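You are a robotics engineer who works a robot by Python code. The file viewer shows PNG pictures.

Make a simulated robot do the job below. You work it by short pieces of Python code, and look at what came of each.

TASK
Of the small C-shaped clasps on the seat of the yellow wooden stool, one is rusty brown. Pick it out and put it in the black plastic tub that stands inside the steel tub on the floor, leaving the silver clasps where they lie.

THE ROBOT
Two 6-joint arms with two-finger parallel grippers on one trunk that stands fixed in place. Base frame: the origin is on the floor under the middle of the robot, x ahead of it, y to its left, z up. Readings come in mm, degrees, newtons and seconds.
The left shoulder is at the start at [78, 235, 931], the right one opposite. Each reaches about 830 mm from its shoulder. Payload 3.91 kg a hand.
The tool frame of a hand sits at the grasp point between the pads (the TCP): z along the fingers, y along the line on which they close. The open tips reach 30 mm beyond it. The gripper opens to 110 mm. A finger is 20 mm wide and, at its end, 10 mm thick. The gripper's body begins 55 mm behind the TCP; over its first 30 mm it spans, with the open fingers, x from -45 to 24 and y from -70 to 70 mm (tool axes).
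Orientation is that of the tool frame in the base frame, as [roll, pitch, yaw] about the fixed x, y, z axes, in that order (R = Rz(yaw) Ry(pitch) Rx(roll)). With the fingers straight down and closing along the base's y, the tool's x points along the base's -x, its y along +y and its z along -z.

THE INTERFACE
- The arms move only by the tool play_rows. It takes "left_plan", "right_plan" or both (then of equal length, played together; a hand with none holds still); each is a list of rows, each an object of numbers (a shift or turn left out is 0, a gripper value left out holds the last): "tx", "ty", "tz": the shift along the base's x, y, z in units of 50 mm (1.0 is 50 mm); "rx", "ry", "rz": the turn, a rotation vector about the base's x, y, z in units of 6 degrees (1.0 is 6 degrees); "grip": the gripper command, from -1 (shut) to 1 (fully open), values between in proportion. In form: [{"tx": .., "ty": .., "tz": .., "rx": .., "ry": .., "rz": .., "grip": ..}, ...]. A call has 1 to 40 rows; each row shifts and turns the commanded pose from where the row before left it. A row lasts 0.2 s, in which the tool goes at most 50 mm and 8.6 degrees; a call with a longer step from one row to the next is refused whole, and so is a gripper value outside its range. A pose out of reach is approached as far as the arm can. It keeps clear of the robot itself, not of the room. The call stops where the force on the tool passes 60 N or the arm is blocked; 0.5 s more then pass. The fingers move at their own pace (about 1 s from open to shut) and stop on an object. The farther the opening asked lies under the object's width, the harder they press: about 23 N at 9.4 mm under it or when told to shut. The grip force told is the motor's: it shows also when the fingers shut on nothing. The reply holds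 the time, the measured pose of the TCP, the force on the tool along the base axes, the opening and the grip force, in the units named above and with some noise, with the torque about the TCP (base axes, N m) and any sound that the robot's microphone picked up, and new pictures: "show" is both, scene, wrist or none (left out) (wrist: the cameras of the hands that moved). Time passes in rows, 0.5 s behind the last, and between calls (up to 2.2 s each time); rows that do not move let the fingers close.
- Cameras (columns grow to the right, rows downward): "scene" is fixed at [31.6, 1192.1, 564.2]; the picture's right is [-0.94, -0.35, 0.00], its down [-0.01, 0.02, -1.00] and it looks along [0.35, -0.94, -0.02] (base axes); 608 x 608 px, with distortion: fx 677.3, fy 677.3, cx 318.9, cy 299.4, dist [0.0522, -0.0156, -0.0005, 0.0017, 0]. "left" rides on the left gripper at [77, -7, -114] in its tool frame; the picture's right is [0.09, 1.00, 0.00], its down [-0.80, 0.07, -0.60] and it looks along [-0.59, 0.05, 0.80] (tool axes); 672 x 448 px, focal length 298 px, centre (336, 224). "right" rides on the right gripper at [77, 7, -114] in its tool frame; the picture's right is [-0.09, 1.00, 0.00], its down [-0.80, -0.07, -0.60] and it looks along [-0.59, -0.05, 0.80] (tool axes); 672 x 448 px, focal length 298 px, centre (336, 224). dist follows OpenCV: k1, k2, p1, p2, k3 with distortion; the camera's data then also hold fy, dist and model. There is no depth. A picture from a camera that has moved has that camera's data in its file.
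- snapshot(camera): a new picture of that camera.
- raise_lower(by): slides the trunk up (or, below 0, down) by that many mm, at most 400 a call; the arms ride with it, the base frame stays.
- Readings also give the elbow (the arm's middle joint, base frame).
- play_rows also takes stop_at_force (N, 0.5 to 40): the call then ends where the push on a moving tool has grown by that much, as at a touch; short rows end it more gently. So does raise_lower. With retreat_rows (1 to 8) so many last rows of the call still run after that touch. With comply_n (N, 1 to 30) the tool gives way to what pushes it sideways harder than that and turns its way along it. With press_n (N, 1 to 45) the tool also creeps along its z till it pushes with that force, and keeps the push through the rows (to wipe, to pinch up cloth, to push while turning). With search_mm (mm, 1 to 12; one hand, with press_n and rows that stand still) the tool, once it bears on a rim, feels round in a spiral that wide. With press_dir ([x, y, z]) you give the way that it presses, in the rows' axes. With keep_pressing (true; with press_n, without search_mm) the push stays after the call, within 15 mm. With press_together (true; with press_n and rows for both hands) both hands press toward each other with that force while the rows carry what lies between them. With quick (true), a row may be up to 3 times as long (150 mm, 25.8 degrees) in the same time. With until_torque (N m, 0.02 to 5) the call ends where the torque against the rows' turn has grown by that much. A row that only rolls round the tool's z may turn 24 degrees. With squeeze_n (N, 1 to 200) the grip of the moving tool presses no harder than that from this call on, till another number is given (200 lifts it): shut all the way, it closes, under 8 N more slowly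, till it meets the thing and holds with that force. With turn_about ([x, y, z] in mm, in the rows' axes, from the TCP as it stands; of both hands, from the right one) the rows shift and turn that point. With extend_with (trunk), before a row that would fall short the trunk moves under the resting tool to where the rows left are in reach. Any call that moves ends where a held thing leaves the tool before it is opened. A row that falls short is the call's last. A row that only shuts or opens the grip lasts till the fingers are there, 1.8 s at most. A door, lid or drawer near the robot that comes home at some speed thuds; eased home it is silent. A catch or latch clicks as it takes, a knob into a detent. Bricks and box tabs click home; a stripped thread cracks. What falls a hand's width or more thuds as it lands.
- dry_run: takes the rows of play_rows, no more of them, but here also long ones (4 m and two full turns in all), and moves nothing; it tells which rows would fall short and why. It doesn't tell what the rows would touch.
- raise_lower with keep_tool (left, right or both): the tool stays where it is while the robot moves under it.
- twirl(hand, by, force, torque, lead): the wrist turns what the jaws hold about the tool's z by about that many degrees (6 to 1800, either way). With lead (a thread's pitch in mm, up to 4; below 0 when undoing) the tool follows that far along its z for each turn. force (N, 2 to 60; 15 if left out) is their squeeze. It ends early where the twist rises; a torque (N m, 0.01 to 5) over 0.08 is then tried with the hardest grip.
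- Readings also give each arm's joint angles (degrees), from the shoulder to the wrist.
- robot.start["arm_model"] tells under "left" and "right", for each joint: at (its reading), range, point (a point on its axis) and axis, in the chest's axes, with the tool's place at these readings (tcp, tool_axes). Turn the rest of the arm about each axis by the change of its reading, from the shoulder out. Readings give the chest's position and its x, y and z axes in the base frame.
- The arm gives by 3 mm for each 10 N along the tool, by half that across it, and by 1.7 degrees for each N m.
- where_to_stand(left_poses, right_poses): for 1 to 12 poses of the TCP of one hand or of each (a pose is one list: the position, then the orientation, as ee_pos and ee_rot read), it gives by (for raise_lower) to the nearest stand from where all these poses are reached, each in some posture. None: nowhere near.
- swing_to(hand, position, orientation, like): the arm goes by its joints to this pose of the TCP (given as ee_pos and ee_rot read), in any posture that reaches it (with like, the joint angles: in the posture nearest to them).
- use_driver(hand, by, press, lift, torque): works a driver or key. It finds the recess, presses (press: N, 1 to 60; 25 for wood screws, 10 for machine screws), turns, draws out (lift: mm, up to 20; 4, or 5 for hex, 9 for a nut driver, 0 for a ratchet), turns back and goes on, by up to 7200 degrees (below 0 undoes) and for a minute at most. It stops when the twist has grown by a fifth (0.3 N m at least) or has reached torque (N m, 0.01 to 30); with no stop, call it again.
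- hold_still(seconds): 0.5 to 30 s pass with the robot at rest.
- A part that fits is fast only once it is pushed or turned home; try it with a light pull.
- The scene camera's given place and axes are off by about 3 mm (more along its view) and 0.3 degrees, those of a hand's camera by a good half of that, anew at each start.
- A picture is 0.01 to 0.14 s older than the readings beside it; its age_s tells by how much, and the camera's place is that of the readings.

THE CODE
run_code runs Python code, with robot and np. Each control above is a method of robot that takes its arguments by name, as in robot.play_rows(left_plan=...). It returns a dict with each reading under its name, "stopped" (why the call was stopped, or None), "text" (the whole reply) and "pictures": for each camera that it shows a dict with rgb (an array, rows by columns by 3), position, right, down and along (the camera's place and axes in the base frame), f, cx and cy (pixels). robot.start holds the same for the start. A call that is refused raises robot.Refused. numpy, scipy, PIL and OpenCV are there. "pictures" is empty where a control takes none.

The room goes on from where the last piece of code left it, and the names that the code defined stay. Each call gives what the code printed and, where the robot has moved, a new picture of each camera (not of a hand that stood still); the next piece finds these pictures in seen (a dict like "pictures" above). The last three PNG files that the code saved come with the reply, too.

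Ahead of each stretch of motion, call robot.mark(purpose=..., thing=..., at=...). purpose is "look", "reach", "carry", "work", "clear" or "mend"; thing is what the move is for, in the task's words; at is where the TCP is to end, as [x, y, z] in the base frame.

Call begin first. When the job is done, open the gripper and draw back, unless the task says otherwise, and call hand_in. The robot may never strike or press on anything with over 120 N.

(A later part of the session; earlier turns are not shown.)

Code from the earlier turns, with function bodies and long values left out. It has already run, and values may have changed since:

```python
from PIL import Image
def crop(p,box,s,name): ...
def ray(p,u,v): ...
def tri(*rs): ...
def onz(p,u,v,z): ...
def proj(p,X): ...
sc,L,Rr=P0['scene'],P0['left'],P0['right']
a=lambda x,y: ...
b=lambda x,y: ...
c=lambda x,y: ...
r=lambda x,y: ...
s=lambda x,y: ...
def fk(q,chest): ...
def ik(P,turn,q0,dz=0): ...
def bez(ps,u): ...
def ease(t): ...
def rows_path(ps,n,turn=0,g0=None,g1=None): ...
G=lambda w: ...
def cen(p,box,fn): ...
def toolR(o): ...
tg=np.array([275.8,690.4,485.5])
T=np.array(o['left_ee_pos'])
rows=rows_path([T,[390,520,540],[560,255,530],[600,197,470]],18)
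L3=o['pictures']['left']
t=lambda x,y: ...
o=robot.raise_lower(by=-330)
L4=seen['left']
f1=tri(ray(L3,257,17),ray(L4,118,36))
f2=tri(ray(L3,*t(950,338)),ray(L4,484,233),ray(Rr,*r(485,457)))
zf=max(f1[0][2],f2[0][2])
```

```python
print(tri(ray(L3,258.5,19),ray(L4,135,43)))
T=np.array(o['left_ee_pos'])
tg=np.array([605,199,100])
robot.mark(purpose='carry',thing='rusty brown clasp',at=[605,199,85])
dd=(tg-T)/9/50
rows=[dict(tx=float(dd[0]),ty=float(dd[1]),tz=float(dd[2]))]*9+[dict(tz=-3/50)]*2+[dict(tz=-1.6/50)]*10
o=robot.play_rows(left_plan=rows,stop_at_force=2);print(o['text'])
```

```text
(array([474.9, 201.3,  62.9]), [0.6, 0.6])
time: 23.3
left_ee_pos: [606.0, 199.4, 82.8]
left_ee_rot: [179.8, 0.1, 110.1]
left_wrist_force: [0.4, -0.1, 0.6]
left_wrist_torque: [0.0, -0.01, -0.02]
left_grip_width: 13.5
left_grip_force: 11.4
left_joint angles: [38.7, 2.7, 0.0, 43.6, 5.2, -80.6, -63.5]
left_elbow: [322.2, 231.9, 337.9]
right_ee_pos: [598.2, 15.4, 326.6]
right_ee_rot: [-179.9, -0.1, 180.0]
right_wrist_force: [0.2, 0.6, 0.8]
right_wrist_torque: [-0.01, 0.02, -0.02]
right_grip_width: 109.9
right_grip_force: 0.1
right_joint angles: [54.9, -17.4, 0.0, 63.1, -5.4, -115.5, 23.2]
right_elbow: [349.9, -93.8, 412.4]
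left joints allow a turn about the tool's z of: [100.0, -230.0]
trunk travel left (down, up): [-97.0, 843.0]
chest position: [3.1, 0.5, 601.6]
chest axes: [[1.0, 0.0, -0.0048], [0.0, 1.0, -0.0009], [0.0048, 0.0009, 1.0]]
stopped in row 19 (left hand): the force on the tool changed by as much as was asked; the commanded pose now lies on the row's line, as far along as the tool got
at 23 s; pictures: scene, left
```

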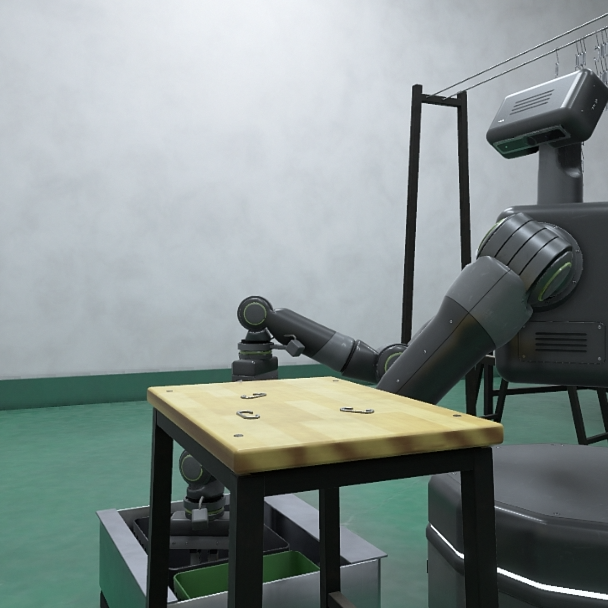

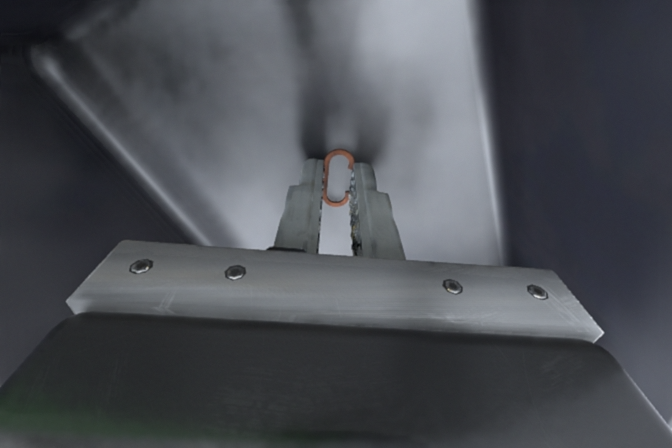

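```python
T=np.array(o['left_ee_pos'])
rows=[dict(grip=G(36))]+rows_path([T,T+[0,0,150]],8,0,G(36),1)
d=robot.dry_run(left_plan=rows);print(d['text'])
if 'every row' in d['text']:
    robot.mark(purpose='clear',thing='rusty brown clasp',at=[float(v) for v in T+[0,0,150]])
    o=robot.play_rows(left_plan=rows,show='both');print(o['text'])
    crop(o['pictures']['left'],(240,20,440,200),5,'a.png')
    A=np.vstack([sc['rgb'][360:608,80:520],o['pictures']['scene']['rgb'][360:608,80:520]])
    Image.fromarray(A).resize((A.shape[1]*2,A.shape[0]*2),Image.BICUBIC).save('b.png')
    Image.fromarray(robot.snapshot(camera='right')['pictures']['right']['rgb']).save('c.png')
```

```text
every row is in reach
time: 26.6
left_ee_pos: [605.6, 197.9, 233.7]
left_ee_rot: [179.9, 0.1, 109.8]
left_wrist_force: [-0.1, 0.1, 0.3]
left_wrist_torque: [0.01, 0.01, 0.01]
left_grip_width: 109.7
left_grip_force: 0.0
left_joint angles: [39.5, 4.4, 0.0, 71.8, 7.0, -109.7, -61.5]
left_elbow: [326.3, 235.8, 346.1]
right_ee_pos: [598.2, 15.4, 326.6]
right_ee_rot: [-179.9, -0.1, 180.0]
right_wrist_force: [0.1, -0.2, 0.4]
right_wrist_torque: [0.01, 0.01, 0.01]
right_grip_width: 109.9
right_grip_force: 0.0
right_joint angles: [54.9, -17.4, 0.0, 63.1, -5.4, -115.5, 23.2]
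right_elbow: [349.9, -93.8, 412.4]
left joints allow a turn about the tool's z of: [110.0, -230.0]
trunk travel left (down, up): [-97.0, 843.0]
chest position: [3.2, 0.5, 601.6]
chest axes: [[1.0, 0.0, -0.0049], [0.0, 1.0, -0.001], [0.0049, 0.001, 1.0]]
at 27 s; pictures: scene, left, a.png, b.png, c.png
```

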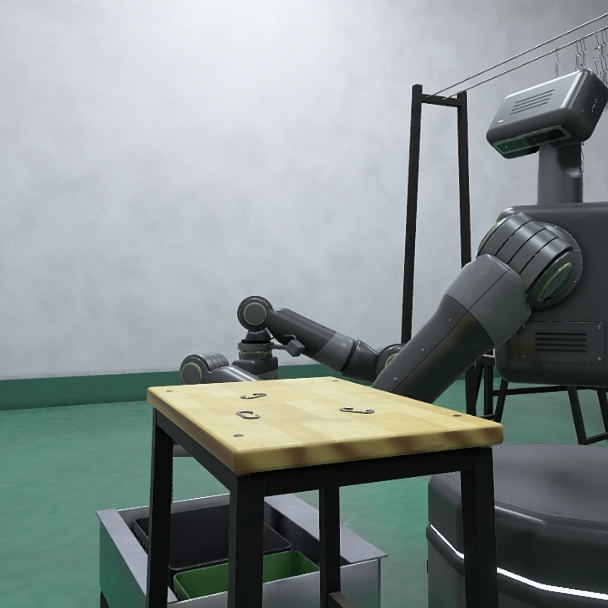

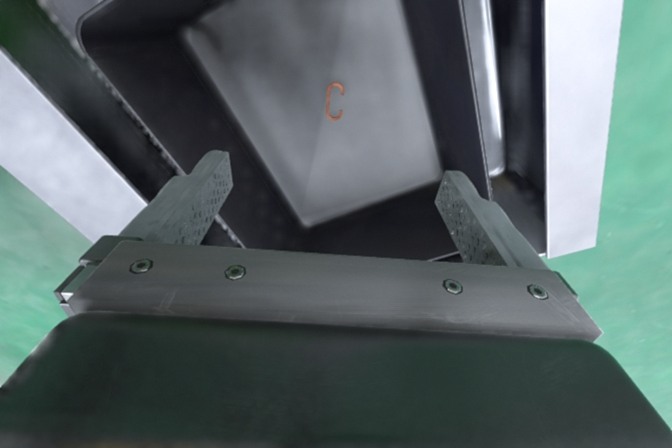

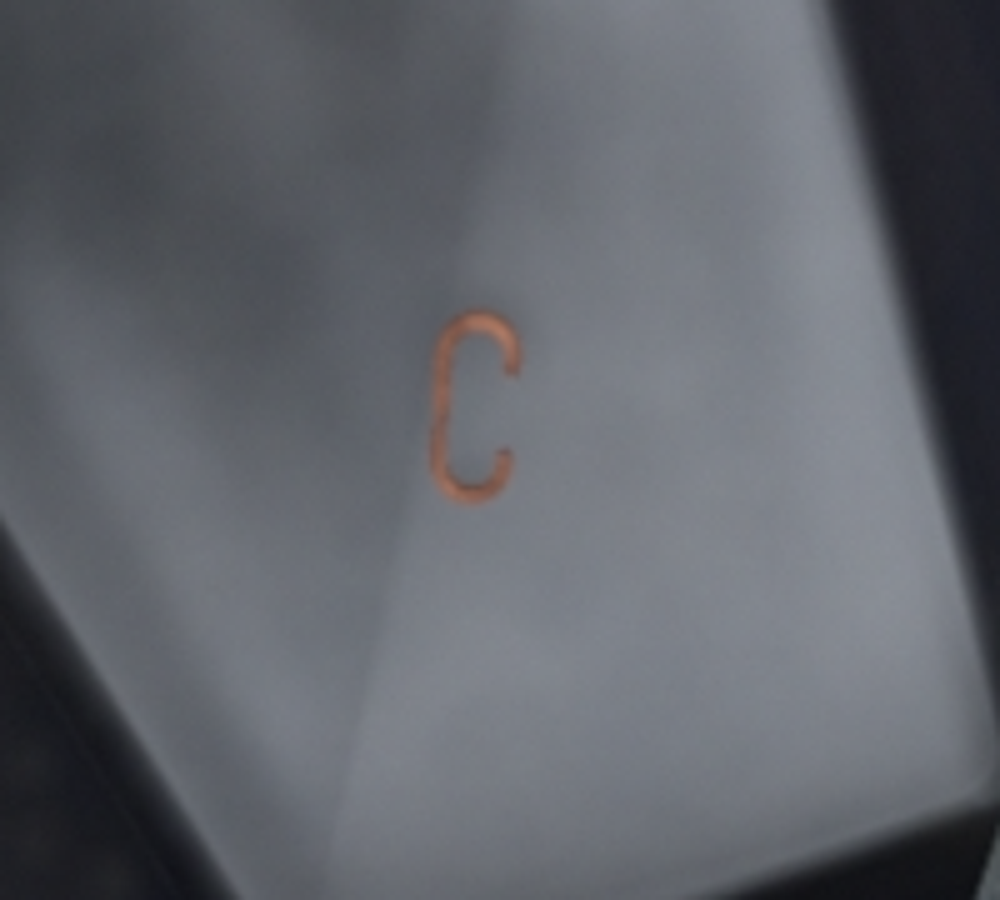

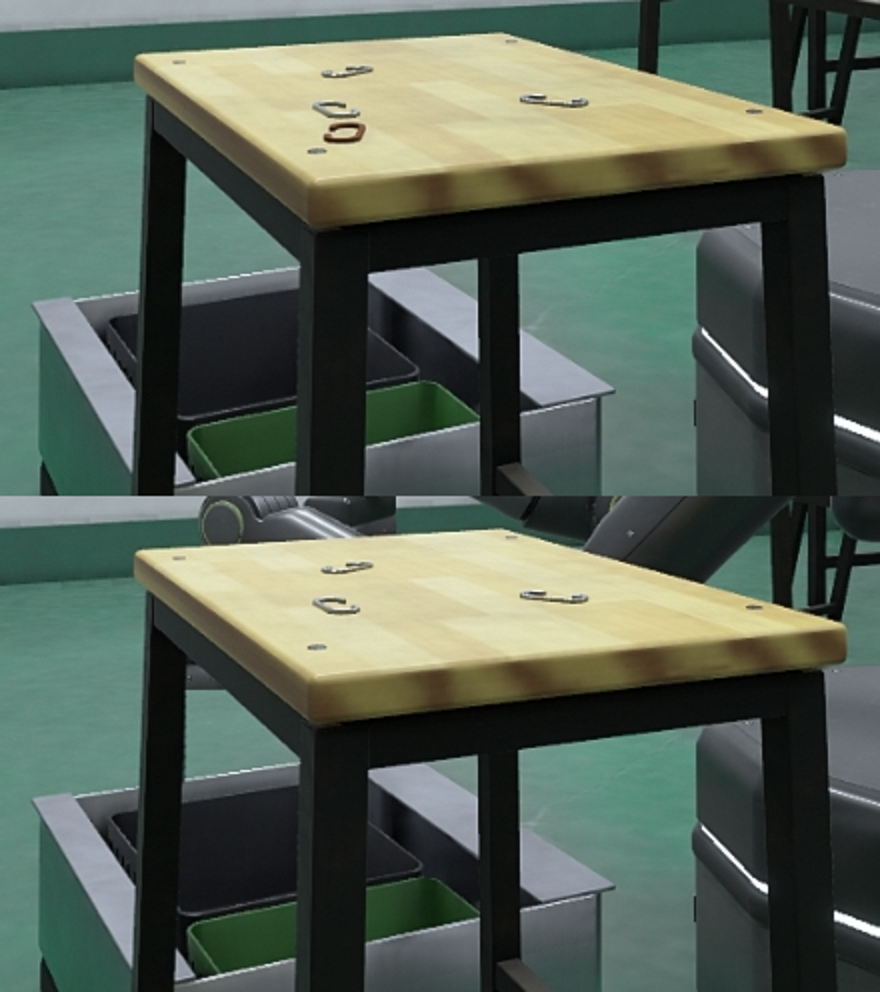

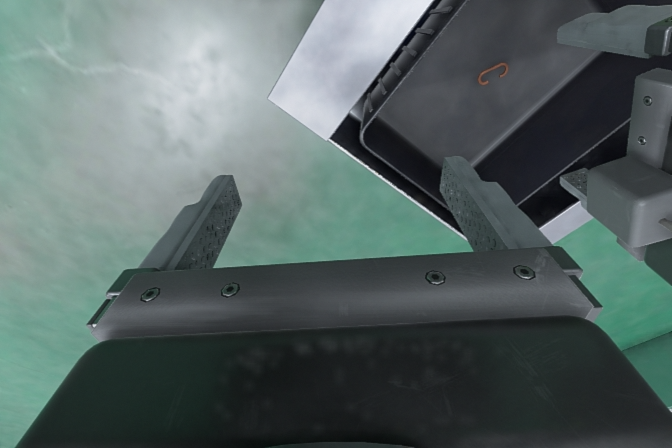

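Request:
hand_in()

```text
Handed in.
```

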